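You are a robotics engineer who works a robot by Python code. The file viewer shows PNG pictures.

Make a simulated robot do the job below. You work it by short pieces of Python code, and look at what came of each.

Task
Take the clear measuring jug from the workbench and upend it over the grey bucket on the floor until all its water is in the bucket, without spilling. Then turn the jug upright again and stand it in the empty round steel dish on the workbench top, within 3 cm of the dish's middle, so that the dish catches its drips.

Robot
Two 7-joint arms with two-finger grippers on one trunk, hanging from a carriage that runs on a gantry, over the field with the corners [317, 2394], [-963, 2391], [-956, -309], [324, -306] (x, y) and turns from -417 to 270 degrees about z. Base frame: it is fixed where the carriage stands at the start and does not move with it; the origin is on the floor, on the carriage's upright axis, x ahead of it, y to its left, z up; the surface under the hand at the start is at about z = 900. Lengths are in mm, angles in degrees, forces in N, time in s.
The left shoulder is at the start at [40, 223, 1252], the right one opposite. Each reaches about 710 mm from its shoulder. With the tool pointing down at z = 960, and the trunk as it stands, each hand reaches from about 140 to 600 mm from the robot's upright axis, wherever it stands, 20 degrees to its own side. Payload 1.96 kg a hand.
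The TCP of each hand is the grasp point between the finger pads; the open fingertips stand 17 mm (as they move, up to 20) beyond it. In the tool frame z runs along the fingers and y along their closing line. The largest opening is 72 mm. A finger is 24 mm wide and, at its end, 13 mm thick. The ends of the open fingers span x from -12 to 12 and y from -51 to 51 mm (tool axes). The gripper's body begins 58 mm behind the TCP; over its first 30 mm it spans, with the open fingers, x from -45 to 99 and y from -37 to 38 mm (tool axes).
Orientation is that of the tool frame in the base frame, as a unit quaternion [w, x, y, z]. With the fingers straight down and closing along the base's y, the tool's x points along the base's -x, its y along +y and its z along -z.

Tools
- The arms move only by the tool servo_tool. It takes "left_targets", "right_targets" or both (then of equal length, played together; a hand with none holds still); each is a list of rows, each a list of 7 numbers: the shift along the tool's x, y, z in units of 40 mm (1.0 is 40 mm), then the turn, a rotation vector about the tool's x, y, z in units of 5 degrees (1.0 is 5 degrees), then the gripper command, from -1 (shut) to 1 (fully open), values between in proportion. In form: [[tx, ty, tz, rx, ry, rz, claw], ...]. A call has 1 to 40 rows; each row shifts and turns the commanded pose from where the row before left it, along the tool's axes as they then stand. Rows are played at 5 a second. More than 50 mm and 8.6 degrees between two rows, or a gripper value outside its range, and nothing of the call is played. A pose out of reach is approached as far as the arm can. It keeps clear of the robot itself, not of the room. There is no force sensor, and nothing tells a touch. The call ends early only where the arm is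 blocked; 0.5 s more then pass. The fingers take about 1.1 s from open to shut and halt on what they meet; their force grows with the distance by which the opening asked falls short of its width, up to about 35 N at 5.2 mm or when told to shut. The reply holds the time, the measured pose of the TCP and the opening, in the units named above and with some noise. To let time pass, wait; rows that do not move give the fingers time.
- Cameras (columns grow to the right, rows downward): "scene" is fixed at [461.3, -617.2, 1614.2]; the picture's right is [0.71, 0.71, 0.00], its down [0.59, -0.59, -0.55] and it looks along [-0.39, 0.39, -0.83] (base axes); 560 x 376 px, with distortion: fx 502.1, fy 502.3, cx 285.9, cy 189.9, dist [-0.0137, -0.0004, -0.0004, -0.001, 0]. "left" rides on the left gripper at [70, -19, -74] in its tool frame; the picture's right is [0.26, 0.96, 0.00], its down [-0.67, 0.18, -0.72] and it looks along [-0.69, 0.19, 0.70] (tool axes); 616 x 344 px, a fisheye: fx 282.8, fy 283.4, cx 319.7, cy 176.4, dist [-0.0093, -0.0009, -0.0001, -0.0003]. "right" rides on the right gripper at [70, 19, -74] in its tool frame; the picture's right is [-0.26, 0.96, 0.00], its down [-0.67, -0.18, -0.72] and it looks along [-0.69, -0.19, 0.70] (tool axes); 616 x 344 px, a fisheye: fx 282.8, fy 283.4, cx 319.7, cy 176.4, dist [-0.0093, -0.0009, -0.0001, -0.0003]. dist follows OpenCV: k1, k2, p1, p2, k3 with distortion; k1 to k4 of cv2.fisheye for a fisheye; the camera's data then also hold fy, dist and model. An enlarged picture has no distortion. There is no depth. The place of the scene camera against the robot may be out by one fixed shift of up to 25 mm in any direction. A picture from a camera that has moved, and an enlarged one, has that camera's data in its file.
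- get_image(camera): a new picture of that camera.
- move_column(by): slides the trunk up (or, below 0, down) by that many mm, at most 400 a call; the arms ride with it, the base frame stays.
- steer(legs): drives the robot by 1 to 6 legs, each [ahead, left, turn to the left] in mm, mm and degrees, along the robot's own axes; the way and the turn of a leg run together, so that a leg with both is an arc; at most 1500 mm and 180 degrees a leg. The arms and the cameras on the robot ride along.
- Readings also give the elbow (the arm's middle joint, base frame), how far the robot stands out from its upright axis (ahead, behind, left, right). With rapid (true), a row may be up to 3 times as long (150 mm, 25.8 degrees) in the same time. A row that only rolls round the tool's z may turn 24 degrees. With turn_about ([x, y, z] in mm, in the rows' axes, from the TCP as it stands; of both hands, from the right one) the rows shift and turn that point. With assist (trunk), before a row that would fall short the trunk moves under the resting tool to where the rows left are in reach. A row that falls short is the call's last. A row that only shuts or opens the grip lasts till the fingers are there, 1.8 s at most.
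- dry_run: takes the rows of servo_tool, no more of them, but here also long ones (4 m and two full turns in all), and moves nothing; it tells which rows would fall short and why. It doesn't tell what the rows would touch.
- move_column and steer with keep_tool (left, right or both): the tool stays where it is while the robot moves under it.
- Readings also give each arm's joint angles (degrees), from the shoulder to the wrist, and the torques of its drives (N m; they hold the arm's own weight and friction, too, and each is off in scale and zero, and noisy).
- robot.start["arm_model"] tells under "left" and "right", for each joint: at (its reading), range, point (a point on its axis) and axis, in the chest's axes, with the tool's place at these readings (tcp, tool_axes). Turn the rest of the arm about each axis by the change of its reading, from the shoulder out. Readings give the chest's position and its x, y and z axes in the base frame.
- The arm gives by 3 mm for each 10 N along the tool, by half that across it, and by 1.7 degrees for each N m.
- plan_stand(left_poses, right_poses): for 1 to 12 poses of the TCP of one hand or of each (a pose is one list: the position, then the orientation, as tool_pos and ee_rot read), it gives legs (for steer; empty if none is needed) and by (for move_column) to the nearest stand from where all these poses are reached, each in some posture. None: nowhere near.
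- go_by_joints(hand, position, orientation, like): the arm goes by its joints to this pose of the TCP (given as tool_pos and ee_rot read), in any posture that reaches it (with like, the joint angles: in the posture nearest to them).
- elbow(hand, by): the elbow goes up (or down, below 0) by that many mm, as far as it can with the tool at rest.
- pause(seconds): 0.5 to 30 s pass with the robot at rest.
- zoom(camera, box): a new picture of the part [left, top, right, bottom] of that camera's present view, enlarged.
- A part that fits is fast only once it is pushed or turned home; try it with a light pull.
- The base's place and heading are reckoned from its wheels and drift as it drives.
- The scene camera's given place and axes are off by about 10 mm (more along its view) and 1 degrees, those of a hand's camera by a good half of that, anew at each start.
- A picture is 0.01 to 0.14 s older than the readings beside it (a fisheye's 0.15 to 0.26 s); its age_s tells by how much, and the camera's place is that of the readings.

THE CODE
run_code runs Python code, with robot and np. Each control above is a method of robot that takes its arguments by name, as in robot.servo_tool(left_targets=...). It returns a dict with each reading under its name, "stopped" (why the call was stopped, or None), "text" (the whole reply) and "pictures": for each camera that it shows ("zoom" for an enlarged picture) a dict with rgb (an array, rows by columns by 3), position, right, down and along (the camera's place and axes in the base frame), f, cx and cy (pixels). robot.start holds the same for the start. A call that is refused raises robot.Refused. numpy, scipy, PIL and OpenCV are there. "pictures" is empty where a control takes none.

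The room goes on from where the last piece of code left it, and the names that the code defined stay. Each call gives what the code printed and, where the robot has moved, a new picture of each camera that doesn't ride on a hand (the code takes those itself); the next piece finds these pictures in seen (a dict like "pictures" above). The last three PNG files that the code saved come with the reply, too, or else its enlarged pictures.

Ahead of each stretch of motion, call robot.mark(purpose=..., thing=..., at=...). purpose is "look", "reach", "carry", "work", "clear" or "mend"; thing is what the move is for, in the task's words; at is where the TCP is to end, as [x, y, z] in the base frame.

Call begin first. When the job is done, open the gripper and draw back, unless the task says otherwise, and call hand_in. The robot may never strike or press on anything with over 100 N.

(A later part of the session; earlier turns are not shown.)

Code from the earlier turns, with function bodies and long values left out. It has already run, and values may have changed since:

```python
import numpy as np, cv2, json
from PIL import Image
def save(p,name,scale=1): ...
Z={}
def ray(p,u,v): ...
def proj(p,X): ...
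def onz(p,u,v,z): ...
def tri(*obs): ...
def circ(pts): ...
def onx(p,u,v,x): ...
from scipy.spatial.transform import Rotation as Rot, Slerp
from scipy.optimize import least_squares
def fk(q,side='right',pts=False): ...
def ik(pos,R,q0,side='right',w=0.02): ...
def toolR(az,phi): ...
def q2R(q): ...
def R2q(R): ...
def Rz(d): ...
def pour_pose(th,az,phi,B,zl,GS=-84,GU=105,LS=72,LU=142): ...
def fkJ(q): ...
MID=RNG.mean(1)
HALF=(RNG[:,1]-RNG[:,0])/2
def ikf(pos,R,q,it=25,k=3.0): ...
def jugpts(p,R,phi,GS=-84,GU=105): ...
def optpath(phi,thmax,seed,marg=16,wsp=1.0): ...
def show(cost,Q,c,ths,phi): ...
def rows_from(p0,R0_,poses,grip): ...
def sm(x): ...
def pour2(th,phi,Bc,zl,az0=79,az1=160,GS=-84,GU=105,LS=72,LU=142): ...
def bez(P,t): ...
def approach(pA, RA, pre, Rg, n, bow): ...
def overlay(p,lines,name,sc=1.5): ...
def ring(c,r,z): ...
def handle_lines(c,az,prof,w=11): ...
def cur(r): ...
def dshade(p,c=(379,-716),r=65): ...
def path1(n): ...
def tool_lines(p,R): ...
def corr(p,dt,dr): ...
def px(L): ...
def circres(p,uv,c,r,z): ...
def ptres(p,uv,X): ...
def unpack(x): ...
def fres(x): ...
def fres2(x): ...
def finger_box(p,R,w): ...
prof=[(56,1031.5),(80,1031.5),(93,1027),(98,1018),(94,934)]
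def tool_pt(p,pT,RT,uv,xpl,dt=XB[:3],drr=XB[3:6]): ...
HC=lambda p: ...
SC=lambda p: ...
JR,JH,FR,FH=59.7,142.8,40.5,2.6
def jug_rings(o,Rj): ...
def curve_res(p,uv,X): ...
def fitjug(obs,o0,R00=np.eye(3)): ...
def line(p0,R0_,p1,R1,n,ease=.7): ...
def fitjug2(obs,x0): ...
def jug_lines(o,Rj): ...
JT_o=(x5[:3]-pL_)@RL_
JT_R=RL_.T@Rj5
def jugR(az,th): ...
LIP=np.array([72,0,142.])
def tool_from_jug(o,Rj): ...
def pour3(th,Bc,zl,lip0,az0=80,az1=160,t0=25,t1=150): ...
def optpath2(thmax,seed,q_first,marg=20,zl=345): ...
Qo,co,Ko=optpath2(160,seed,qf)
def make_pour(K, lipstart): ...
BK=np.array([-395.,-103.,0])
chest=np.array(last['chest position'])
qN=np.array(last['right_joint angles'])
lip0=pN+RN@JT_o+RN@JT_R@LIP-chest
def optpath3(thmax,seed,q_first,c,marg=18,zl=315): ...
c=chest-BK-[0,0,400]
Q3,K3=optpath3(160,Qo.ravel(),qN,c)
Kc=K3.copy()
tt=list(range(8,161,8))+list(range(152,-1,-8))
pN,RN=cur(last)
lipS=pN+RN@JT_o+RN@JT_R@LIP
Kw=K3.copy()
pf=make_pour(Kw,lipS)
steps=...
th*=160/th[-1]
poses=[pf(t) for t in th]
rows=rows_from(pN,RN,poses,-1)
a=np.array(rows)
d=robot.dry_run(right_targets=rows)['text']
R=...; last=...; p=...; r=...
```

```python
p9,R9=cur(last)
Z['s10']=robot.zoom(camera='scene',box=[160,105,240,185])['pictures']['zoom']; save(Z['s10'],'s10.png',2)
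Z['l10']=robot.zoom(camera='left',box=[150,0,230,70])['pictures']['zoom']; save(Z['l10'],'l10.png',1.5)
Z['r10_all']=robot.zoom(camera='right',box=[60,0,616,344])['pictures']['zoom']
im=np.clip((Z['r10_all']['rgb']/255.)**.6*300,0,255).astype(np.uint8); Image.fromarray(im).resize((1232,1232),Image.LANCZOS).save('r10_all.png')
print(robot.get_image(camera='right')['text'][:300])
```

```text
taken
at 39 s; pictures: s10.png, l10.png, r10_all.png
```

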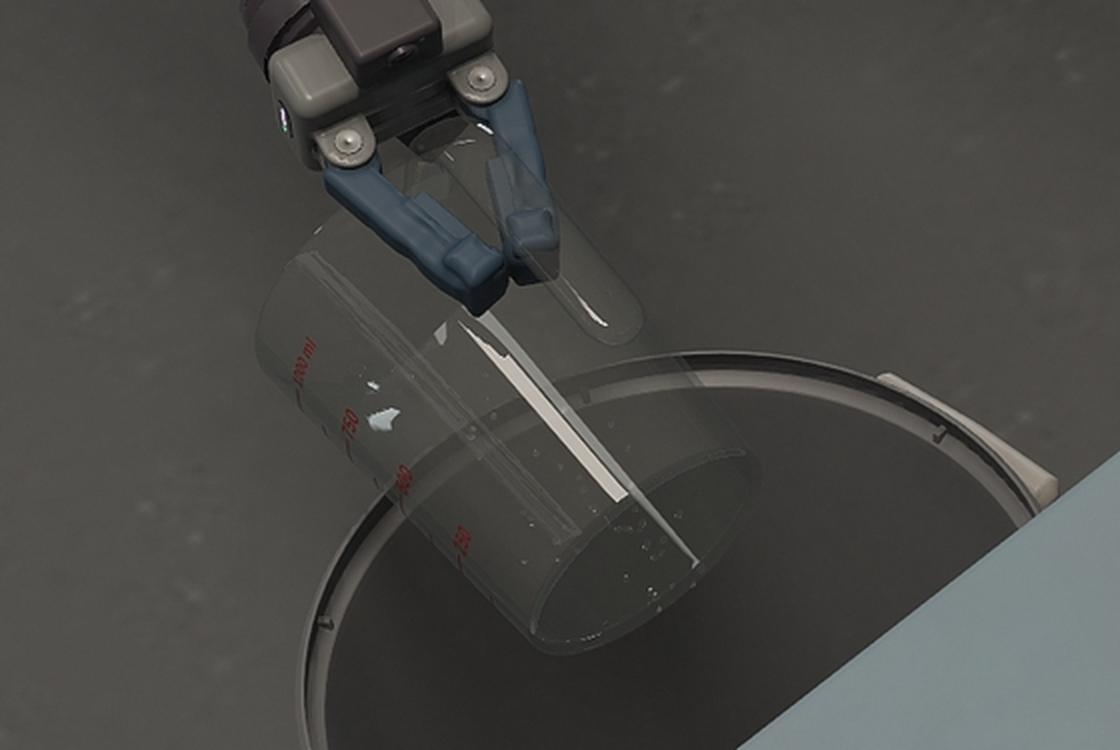

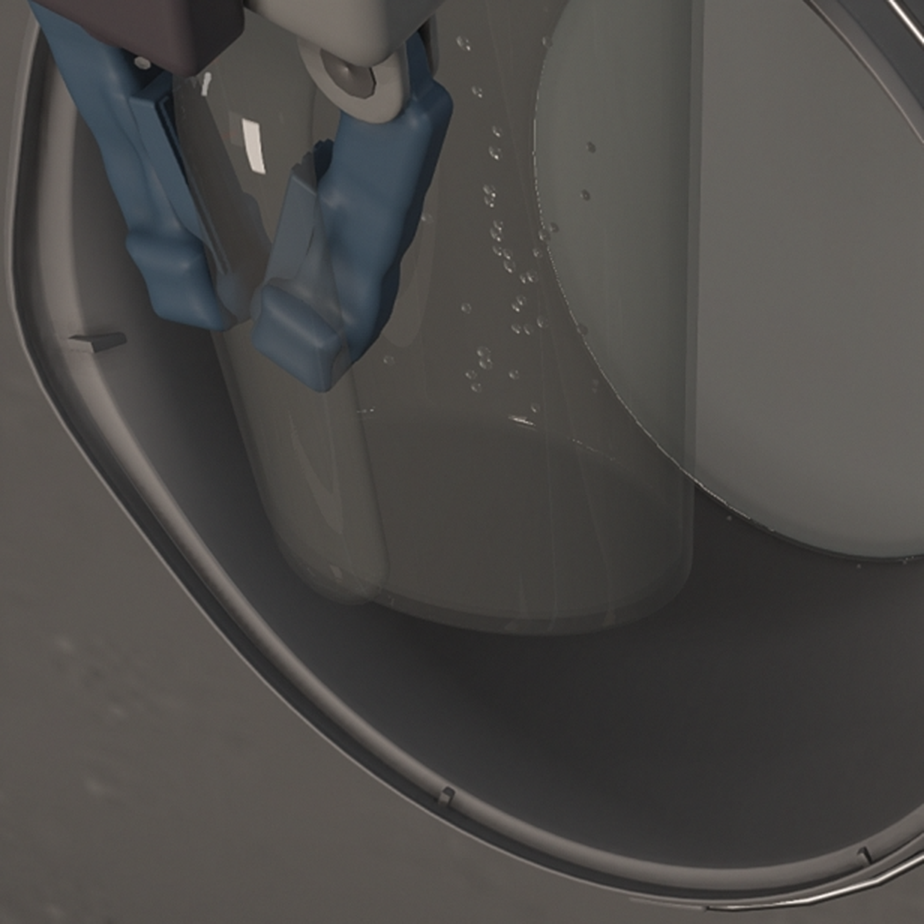

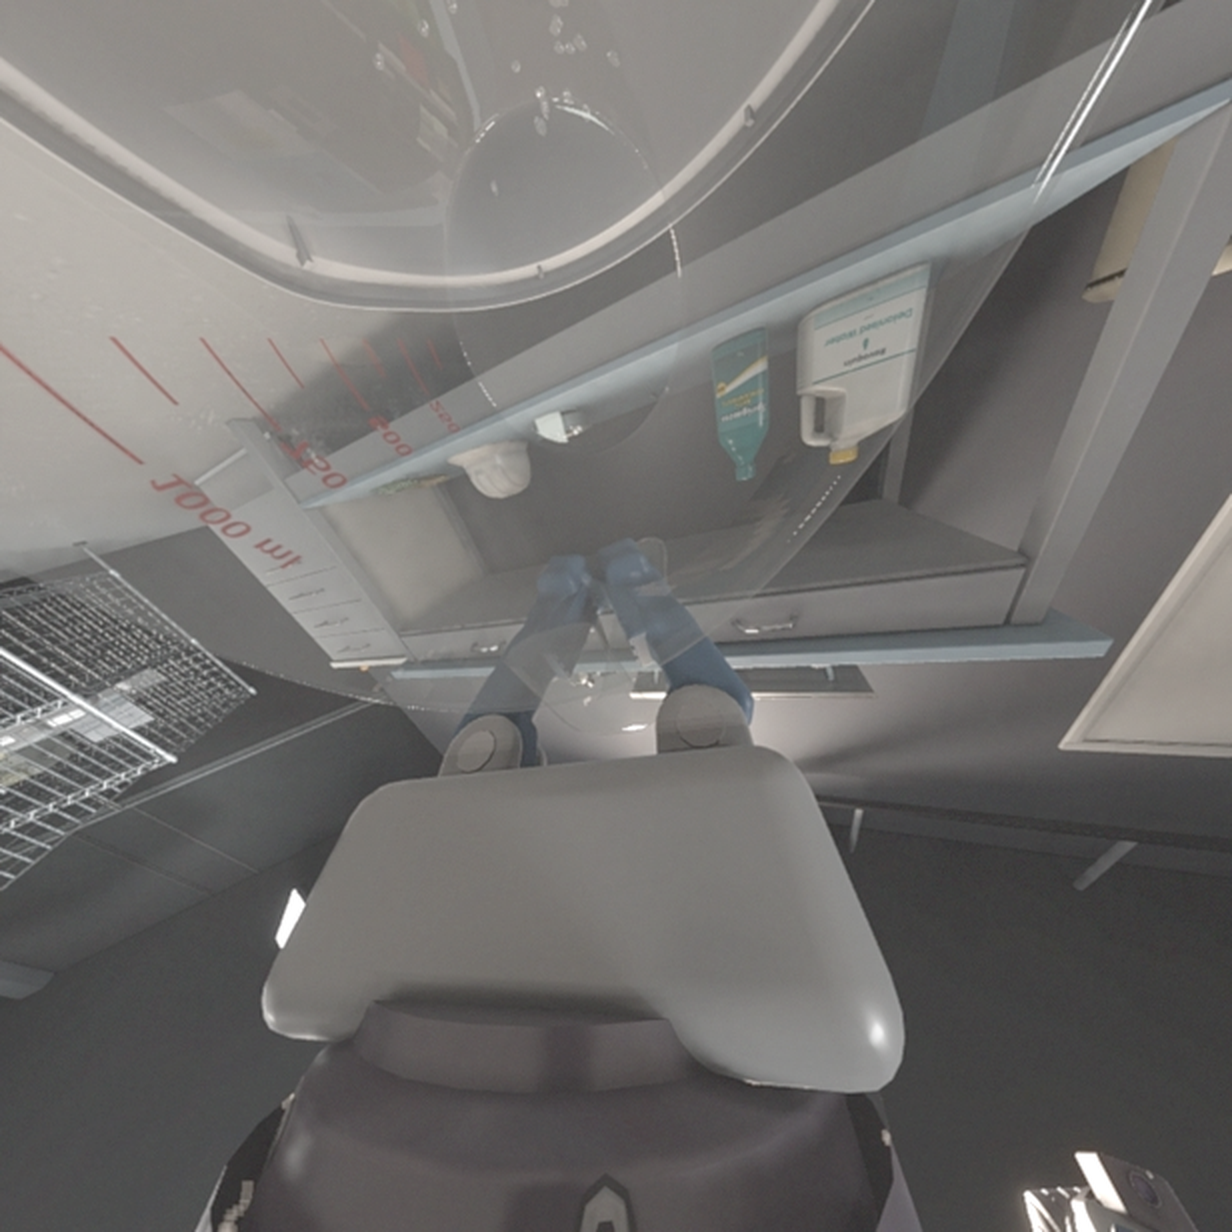

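```python
def pxs(L,s): return (np.array(L,float)+.5)/s-.5
def jring(o,Rj,r,h,n=361):
    a=np.linspace(0,2*np.pi,n); return (np.c_[r*np.cos(a),r*np.sin(a),np.full(n,h)])@Rj.T+o
rim_r=pxs([(225,660),(300,686),(390,706),(830,520),(900,425),(960,335),(1040,205)],2)
rim_r9=px([(220,888),(500,810),(610,758),(760,660),(900,545)])
bot_r=pxs([(480,128),(560,100),(640,158),(675,235),(680,330),(655,410),(495,403),(462,330),(449,220)],2)
bot_s=pxs([(533,632),(560,565),(640,490),(700,458),(745,452),(735,520),(660,605),(590,640)],2)
rim_s=pxs([(256,345),(268,288),(320,230)],2)
bot_l=px([(365,411),(520,420),(610,455),(680,545),(640,600),(540,620),(400,595)])
END=np.array([-94,0,34.]); ROOT=np.array([-56,0,131.5])
def fpose(x):
    Rj=Rot.from_rotvec(np.radians(x[3:6])).as_matrix()@jugR(170,95); o=x[:3]
    rim=jring(o,Rj,JR,JH); bot=jring(o,Rj,47.5,4)
    oS=np.r_[x[6:9]]; oL=np.r_[x[9:12]]
    sS=SC(Z['s10']); sS['position']=sS['position']+oS; sL=dict(Z['l10']); sL['position']=sL['position']+oL
    r=curve_res(HC(Z['r10_all']),rim_r,rim)+curve_res(HC(Z['r10_all']),bot_r,bot)+curve_res(HC(Z['r9']),rim_r9[1:],rim)
    r+=curve_res(sS,bot_s,bot)+curve_res(sS,rim_s,rim)+curve_res(sL,bot_l,bot)
    E=o+Rj@END
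    r+=[v*.5 for v in ptres(sS,pxs((622,332),2),E)+ptres(sL,px((340,585)),E)+ptres(HC(Z['r9']),px((562,365)),E)]
    tip=p9+R9@np.array([0,0,19.])
    r+=ptres(sS,pxs((512,272),2),tip)+ptres(sL,px((248,322)),tip)
    r+=list(oS/20)+list(oL/10)
    return np.array(r)
s=least_squares(fpose,np.r_[-385,-120,350,0,0,0,np.zeros(6)],loss='soft_l1'); x=s.x
Rj10=Rot.from_rotvec(np.radians(x[3:6])).as_matrix()@jugR(170,95); o10=x[:3]; oS10=x[6:9]; oL10=x[9:12]
print(x,np.sqrt(np.mean(s.fun**2)),np.abs(s.fun).max())
print('tilt',np.degrees(np.arccos(Rj10[2,2])),'axes world\n',np.round(Rj10*100),'\nin tool\n',np.round(R9.T@Rj10*100))
for r_,z_ in prof: print((r_,z_),((o10+Rj10@np.array([-r_,0,z_-900]))-p9)@R9)
print('rim at handle',((o10+Rj10@np.array([-JR,0,JH]))-p9)@R9,'lip',o10+Rj10@LIP,((o10+Rj10@LIP)-p9)@R9,'lowest z',min(jring(o10,Rj10,JR,JH)[:,2].min(),jring(o10,Rj10,49,0)[:,2].min()))
print('gravity in tool',np.round(-R9[2]*100),'com',((o10+Rj10@np.array([-8,0,62]))-p9)@R9)
sS=SC(Z['s10']); sS['position']=sS['position']+oS10; sL=dict(Z['l10']); sL['position']=sL['position']+oL10
overlay(sS,jug_lines(o10,Rj10),'s10_o.png',2); overlay(sL,jug_lines(o10,Rj10),'l10_o.png')
def bright(p,g=.6):
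    q=dict(p); q['rgb']=np.clip((p['rgb']/255.)**g*300,0,255).astype(np.uint8); return q
overlay(bright(HC(Z['r9'])),jug_lines(o10,Rj10)[2:],'r9_o.png')
```

```text
[-400.7 -106.2  329.9   -5.6   18.4    6.9  -20.2   10.5  -15.9   -4.6
  -10.2  -12.2] 1.7435321739992604 5.8724616109799115
tilt 77.33772728251162 axes world
 [[-23.  -3. -97.]
 [-12. -99.   6.]
 [-97.  13.  22.]] 
in tool
 [[ 98. -19.   7.]
 [-18. -98. -13.]
 [  9.  12. -99.]]
(56, 1031.5) [ 22.6  -0.2 -38. ]
(80, 1031.5) [ -1.    4.1 -40.1]
(93, 1027) [-14.    7.  -36.8]
(98, 1018) [-19.5   9.1 -28.4]
(94, 934) [-21.1  19.4  55.1]
rim at handle [ 19.7  -1.  -49.5] lip [-555.2 -106.2  291.5] [148.7 -24.3 -37.1] lowest z 282.1296350751057
gravity in tool [96. -1. 29.] com [65.1  0.4 35. ]
at 39 s; pictures: s10_o.png, l10_o.png, r9_o.png
```

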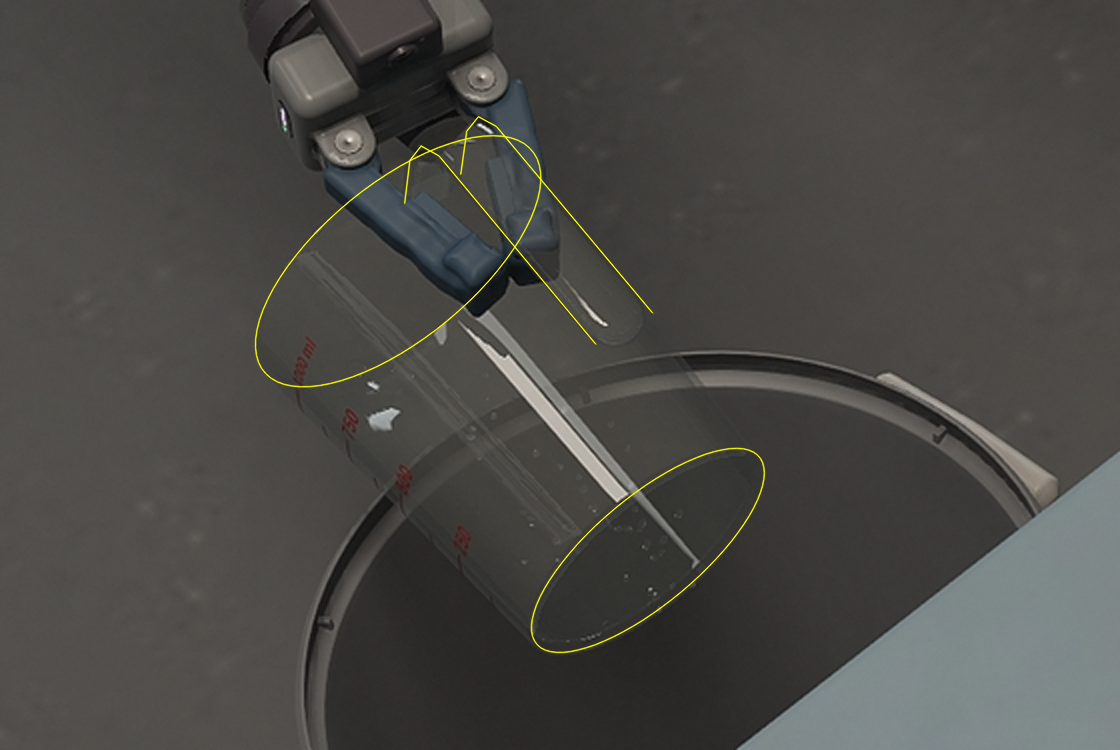

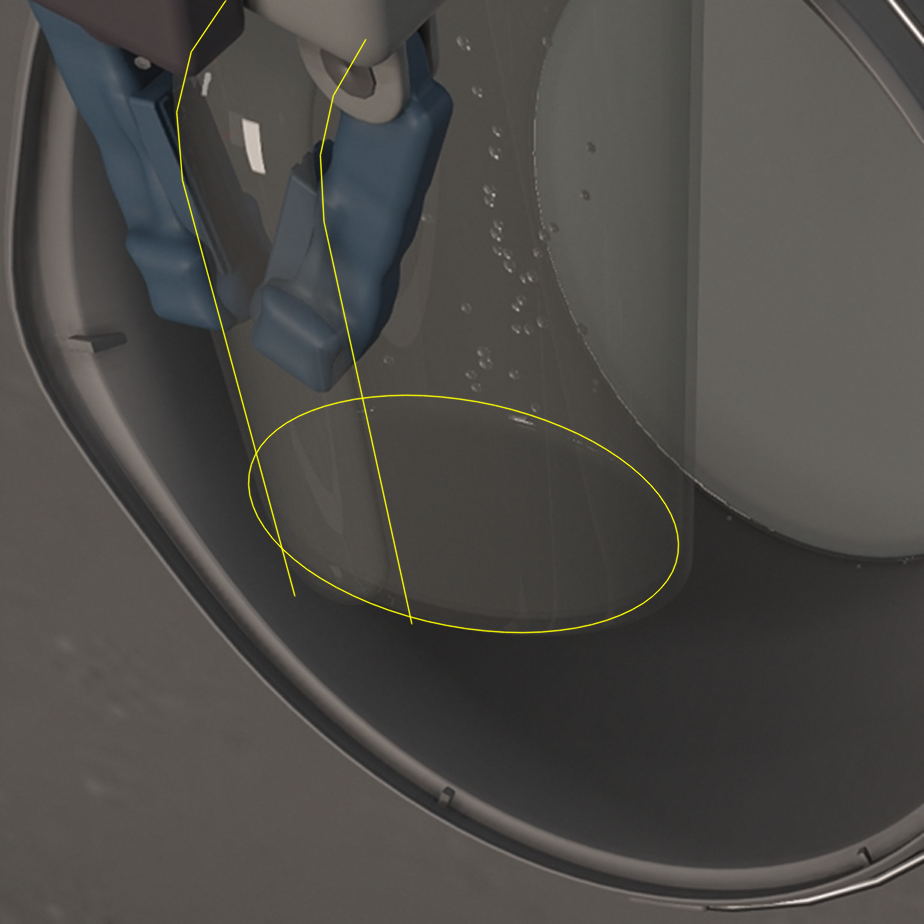

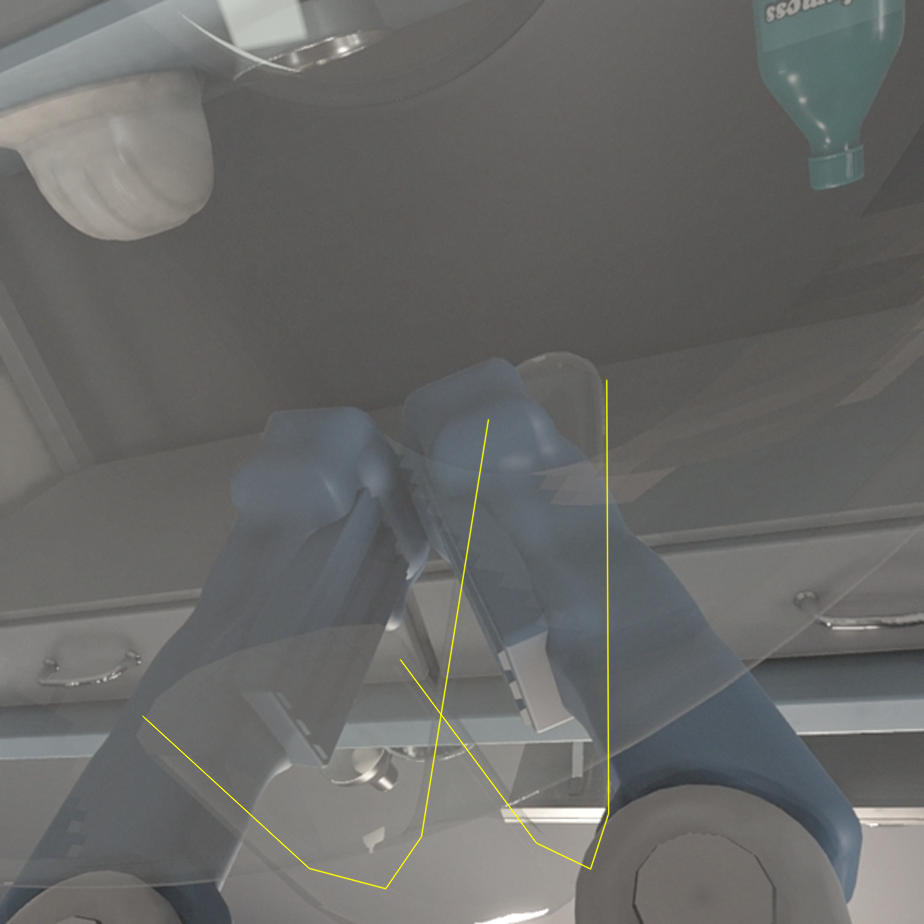

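```python
Z['r11']=robot.zoom(camera='right',box=[230,0,400,40])['pictures']['zoom']; save(bright(Z['r11']),'r11.png',1.5); print({k:v for k,v in Z['r11'].items() if k in('f','cx','cy')})
Z['s11']=robot.zoom(camera='scene',box=[140,120,270,225])['pictures']['zoom']; save(bright(Z['s11'],.7),'s11.png',2)
Z['l11']=robot.zoom(camera='left',box=[130,0,290,60])['pictures']['zoom']; save(bright(Z['l11'],.8),'l11.png',1.5)
```

```text
{'f': 849.7, 'cx': 326.2, 'cy': 850.4}
at 43 s; pictures: r11.png, s11.png, l11.png
```

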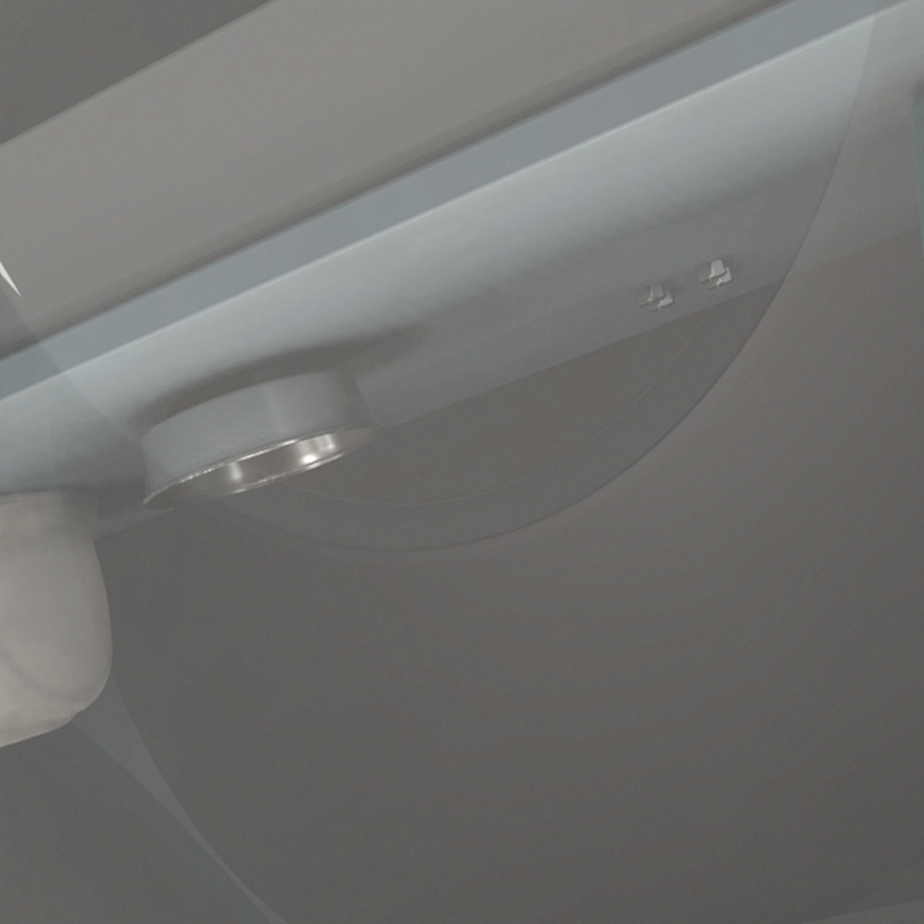

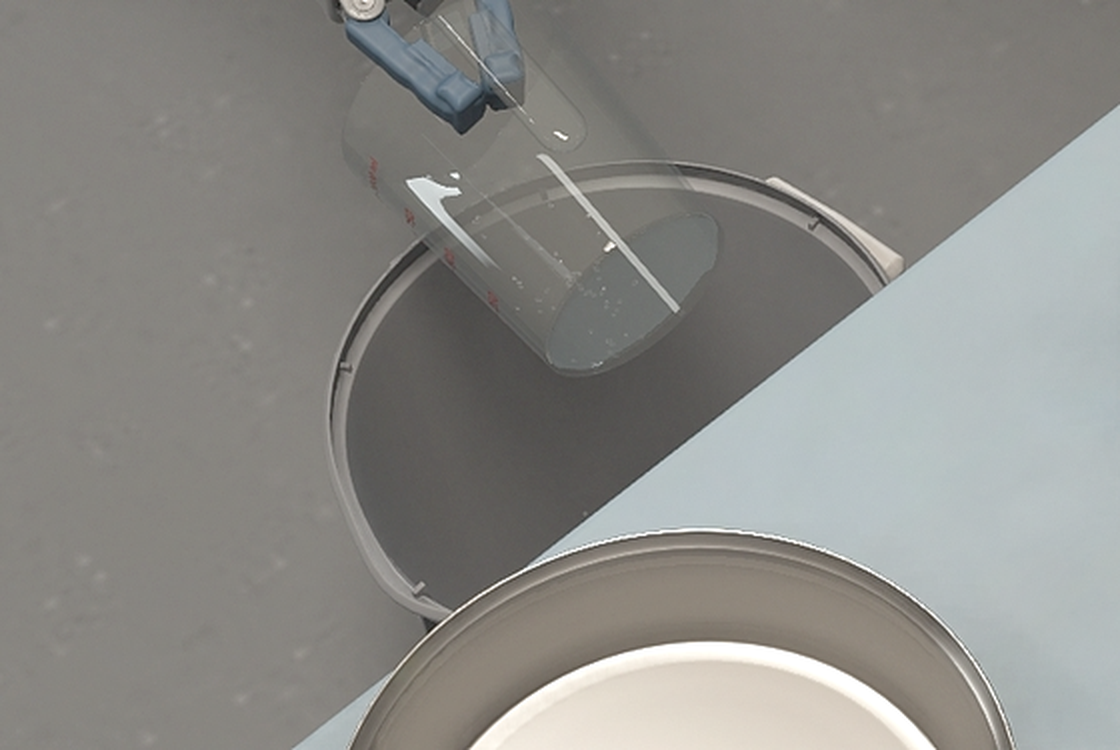

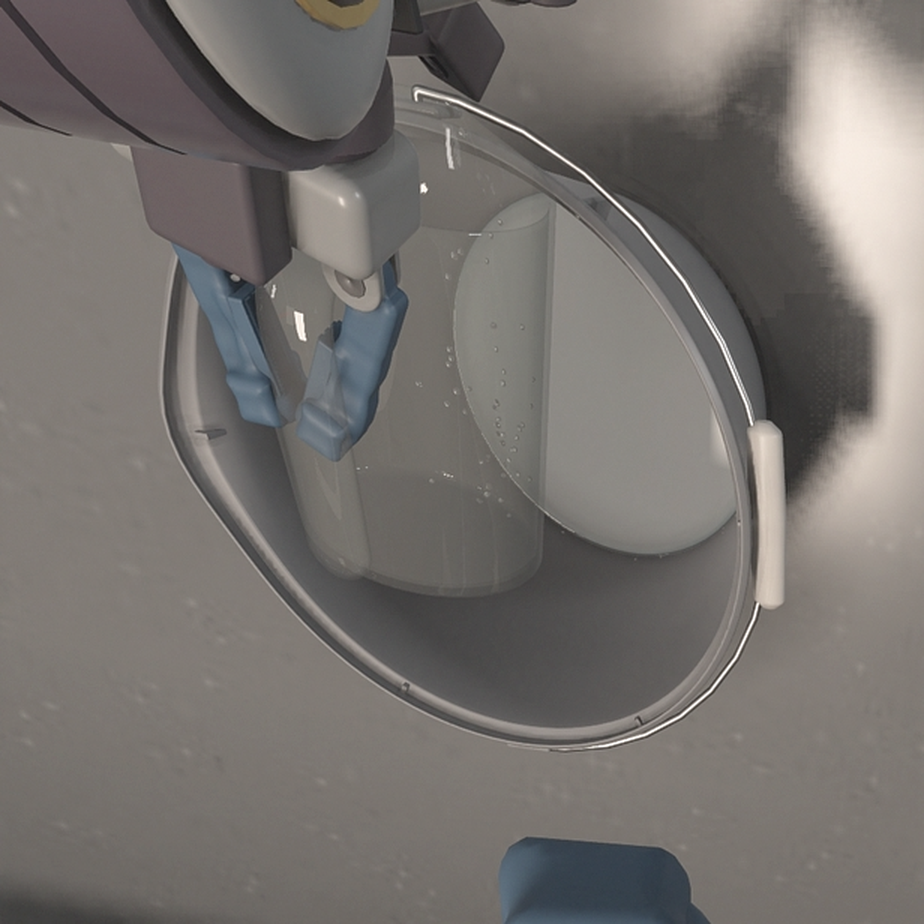

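```python
chest=np.array(last['chest position']); q9=np.array(last['right_joint angles'])
def upright_path(pE,azE,phE,n):
    out=[]; Rn=toolR(169,163); dR=Rot.from_matrix(Rn.T@R9).as_rotvec()
    for i in range(1,n+1):
        t=i/n; k=0.35*t+0.65*sm(t)
        R=toolR(169+(azE-169)*k,163+(phE-163)*k)@Rot.from_rotvec(dR*(1-k)).as_matrix()
        out.append((bez([p9,p9+(pE-p9)*.5+[25,0,30],pE],k),R))
    return out
print(np.degrees(Rot.from_matrix(toolR(169,163).T@R9).as_rotvec()))
for rel,azE in [((400,-320,-187),169),((400,-320,-187),130),((400,-320,-187),100),((360,-300,-187),150)]:
    pE=chest+rel; poses=upright_path(pE,azE,66,8)+[(pE-[0,0,75],toolR(azE,66)),(pE-[0,0,75],toolR(azE,50))]
    q=q9.copy(); Q=[]
    for p,R in poses:
        q,e=ikf(p-chest,R,q,it=8,k=1.5); Q.append(np.r_[q,e])
    print(rel,azE); print(np.array(Q)[[1,3,5,7,8,9]].round(0))
    print(robot.dry_run(right_targets=rows_from(p9,R9,poses,-1))['text'])
```

```text
[ 0.3 -0.3  1. ]
(400, -320, -187) 169
[[ 84. -23. -21. 109.  38.  63.  73.   0.]
 [111. -23. -43. 114. -40.  20.  19.   2.]
 [119. -12. -46.  92. -54. -33.  24.   0.]
 [120.   4. -33.  70. -60. -67.  38.   0.]
 [108.   4. -33.  67. -56. -59.  34.   0.]
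 [ 97.  19.  -5.  43. -45. -94.  37.   0.]]
every row is in reach
(400, -320, -187) 130
[[ 88. -17. -10. 108.  45.  57.  70.   0.]
 [120. -16. -23. 115. -14.  12.  37.   0.]
 [130.   1. -25.  96. -27. -38.  41.   0.]
 [130.  18. -18.  82. -32. -65.  51.   0.]
 [117.  18. -16.  78. -31. -57.  48.   0.]
 [105.  32.   2.  58. -32. -81.  53.   0.]]
every row is in reach
(400, -320, -187) 100
[[ 89. -12.  -3. 106.  51.  53.  70.   0.]
 [124.  -2.  -5. 112.  12.   6.  45.   0.]
 [135.  17.  -6.  99.   4. -38.  48.   0.]
 [139.  32.  -4.  93.   1. -54.  56.   0.]
 [125.  34.  -1.  89.  -2. -47.  54.   0.]
 [116.  44.   7.  77.  -9. -62.  55.   0.]]
every row is in reach
(360, -300, -187) 150
[[ 86. -19. -12. 109.  46.  61.  73.   0.]
 [119. -21. -29. 121. -25.  20.  27.   0.]
 [130.  -9. -33. 106. -37. -32.  29.   0.]
 [131.   4. -29.  93. -43. -59.  38.   0.]
 [119.   5. -27.  89. -40. -50.  35.   0.]
 [110.  19. -13.  71. -42. -75.  43.   0.]]
every row is in reach
at 46 s; pictures: scene
```

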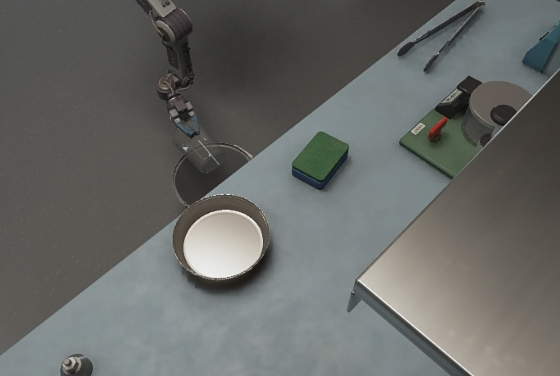

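```python
pE=chest+np.array([410,-325,-187.]); poses=upright_path(pE,105,66,30)
rows=rows_from(p9,R9,poses,-1); a=np.array(rows)
print((np.linalg.norm(a[:,:3],axis=1)*40).max(),(np.linalg.norm(a[:,3:6],axis=1)*5).max())
d=robot.dry_run(right_targets=rows)['text']; print(d)
if 'every row' in d:
    robot.mark(purpose='work',thing='clear measuring jug',at=[float(v) for v in pE])
    r=robot.servo_tool(right_targets=rows); last=r; print(r['text'])
    Z['s12']=robot.zoom(camera='scene',box=[130,20,260,150])['pictures']['zoom']; save(bright(Z['s12'],.8),'s12.png',2)
    Z['l12_all']=robot.zoom(camera='left',box=[10,0,260,344])['pictures']['zoom']; save(bright(Z['l12_all'],.8),'l12_all.png',1.5)
    Z['r12_all']=robot.zoom(camera='right',box=[60,0,616,344])['pictures']['zoom']; save(bright(Z['r12_all'],.7),'r12_all.png',2)
```

```text
11.205633944047488 5.115385181638925
every row is in reach
time_s: 55.0
left_tool_pos: [-546.1, 166.8, 840.9]
left_ee_rot: [0.0, 0.002, 1.0, 0.0]
left_gripper_width: 72.0
left_joint angles: [156.8, -6.0, 59.6, 91.5, 43.5, -65.0, 17.6]
left_joint torques: [10.38, 4.82, 1.41, -7.88, 0.1, -0.02, 0.0]
left_elbow: [-702.1, 366.7, 1082.1]
right_tool_pos: [-445.7, -131.5, 664.1]
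right_ee_rot: [-0.162, 0.597, 0.775, 0.126]
right_gripper_width: 0.1
right_joint angles: [135.5, 31.4, -1.2, 86.8, 3.7, -58.5, 50.8]
right_joint torques: [18.95, -3.69, 2.41, -5.22, -0.41, -0.45, 0.01]
right_elbow: [-645.7, -166.8, 993.2]
right joints allow a turn about the tool's z of: [160.0, -270.0]
trunk travel left (down, up): [-175.0, 665.0]
robot x, y, heading: [-857.5, 193.0, -0.4]
stands out: [480.0, 94.0, 280.0, 445.0]
chest position: [-856.6, 193.2, 851.1]
chest axes: [[1.0, -0.0044, 0.0], [0.0044, 1.0, 0.0], [0.0, 0.0, 1.0]]
at 55 s; pictures: scene, s12.png, l12_all.png, r12_all.png
```

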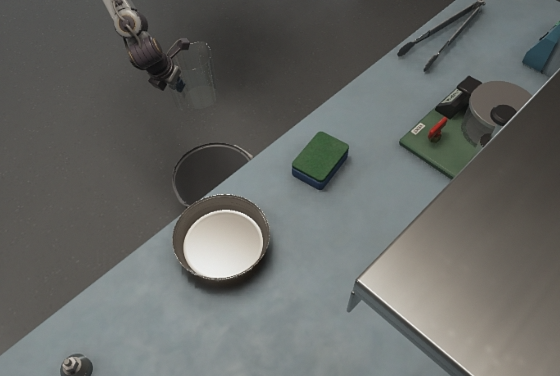

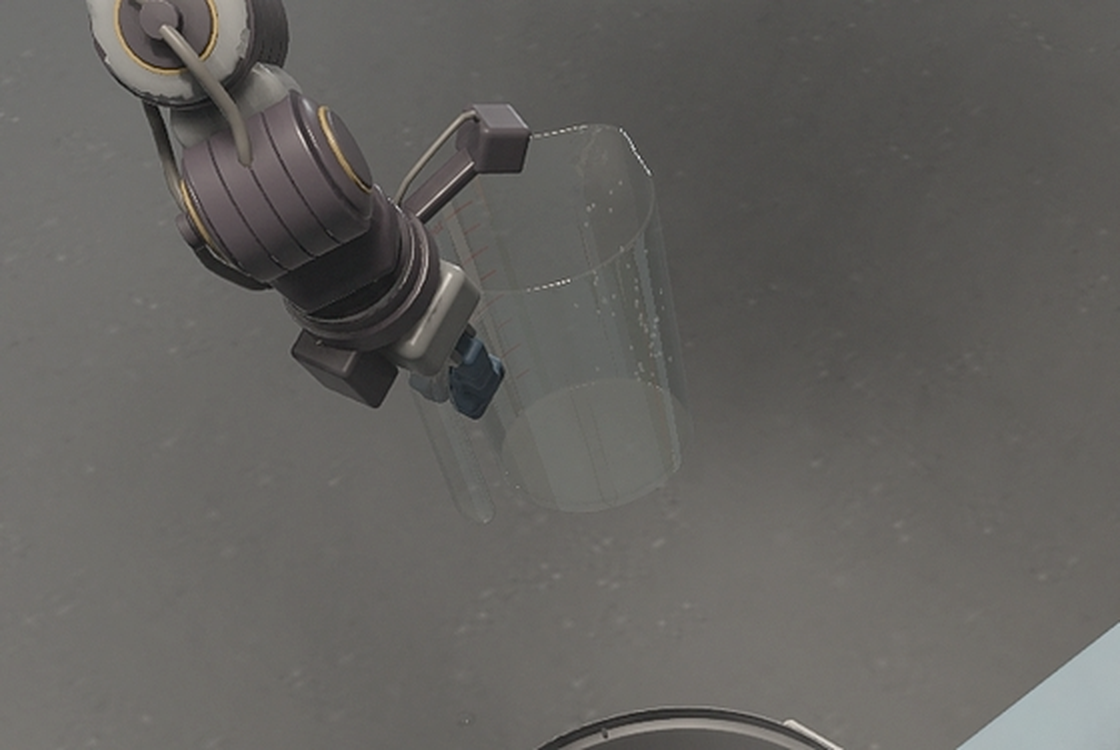

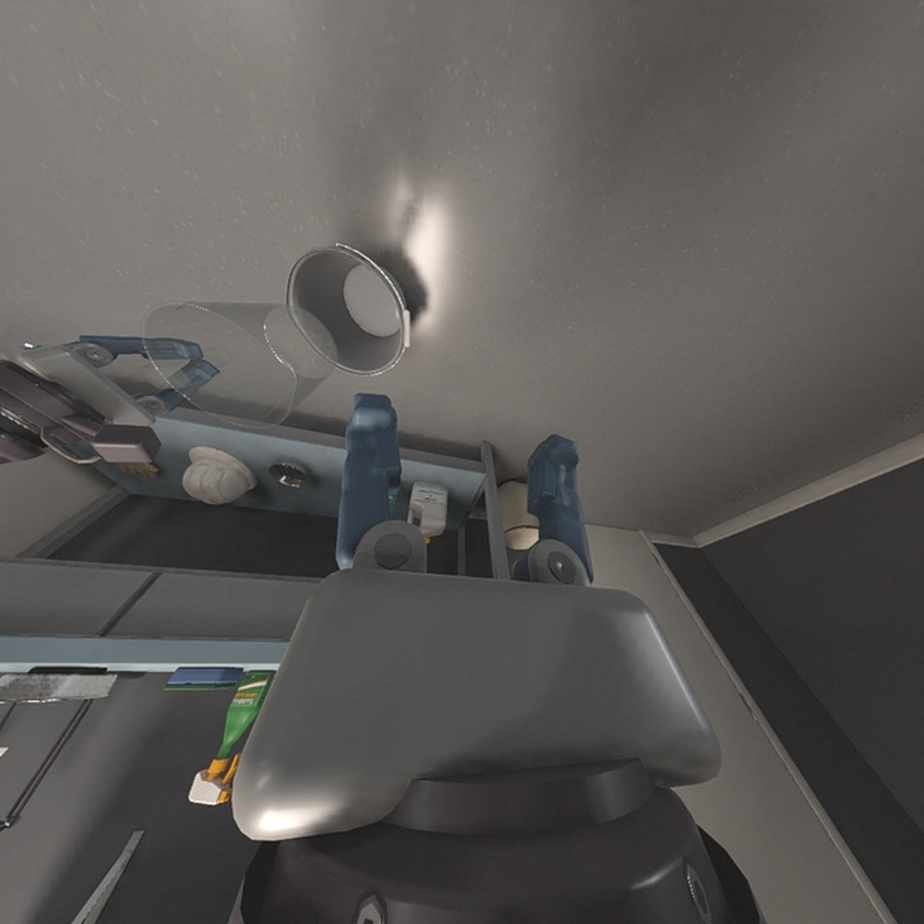

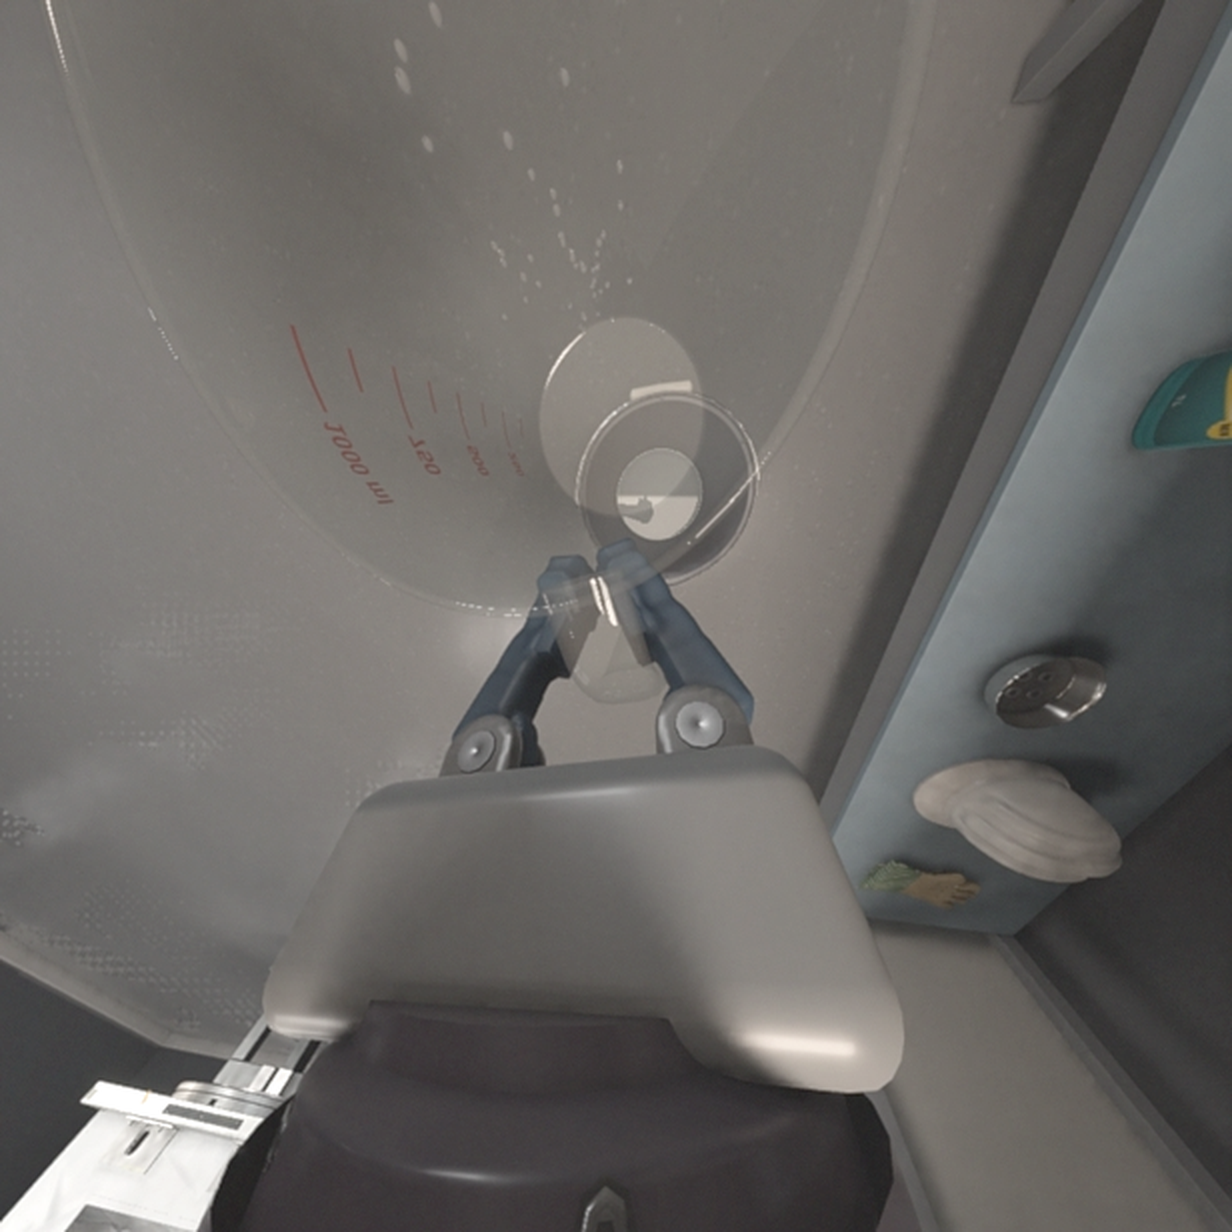

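```python
p12,R12=cur(last)
Z['r12b']=robot.zoom(camera='right',box=[200,0,480,170])['pictures']['zoom']; save(bright(Z['r12b'],.75),'r12b.png',2)
Z['l12b']=robot.zoom(camera='left',box=[70,0,220,130])['pictures']['zoom']; save(bright(Z['l12b'],.8),'l12b.png',2)
Z['s12f']=robot.zoom(camera='scene',box=[130,100,290,230])['pictures']['zoom']; save(bright(Z['s12f'],.8),'s12f.png',2)
```

```text
at 55 s; pictures: r12b.png, l12b.png, s12f.png
```

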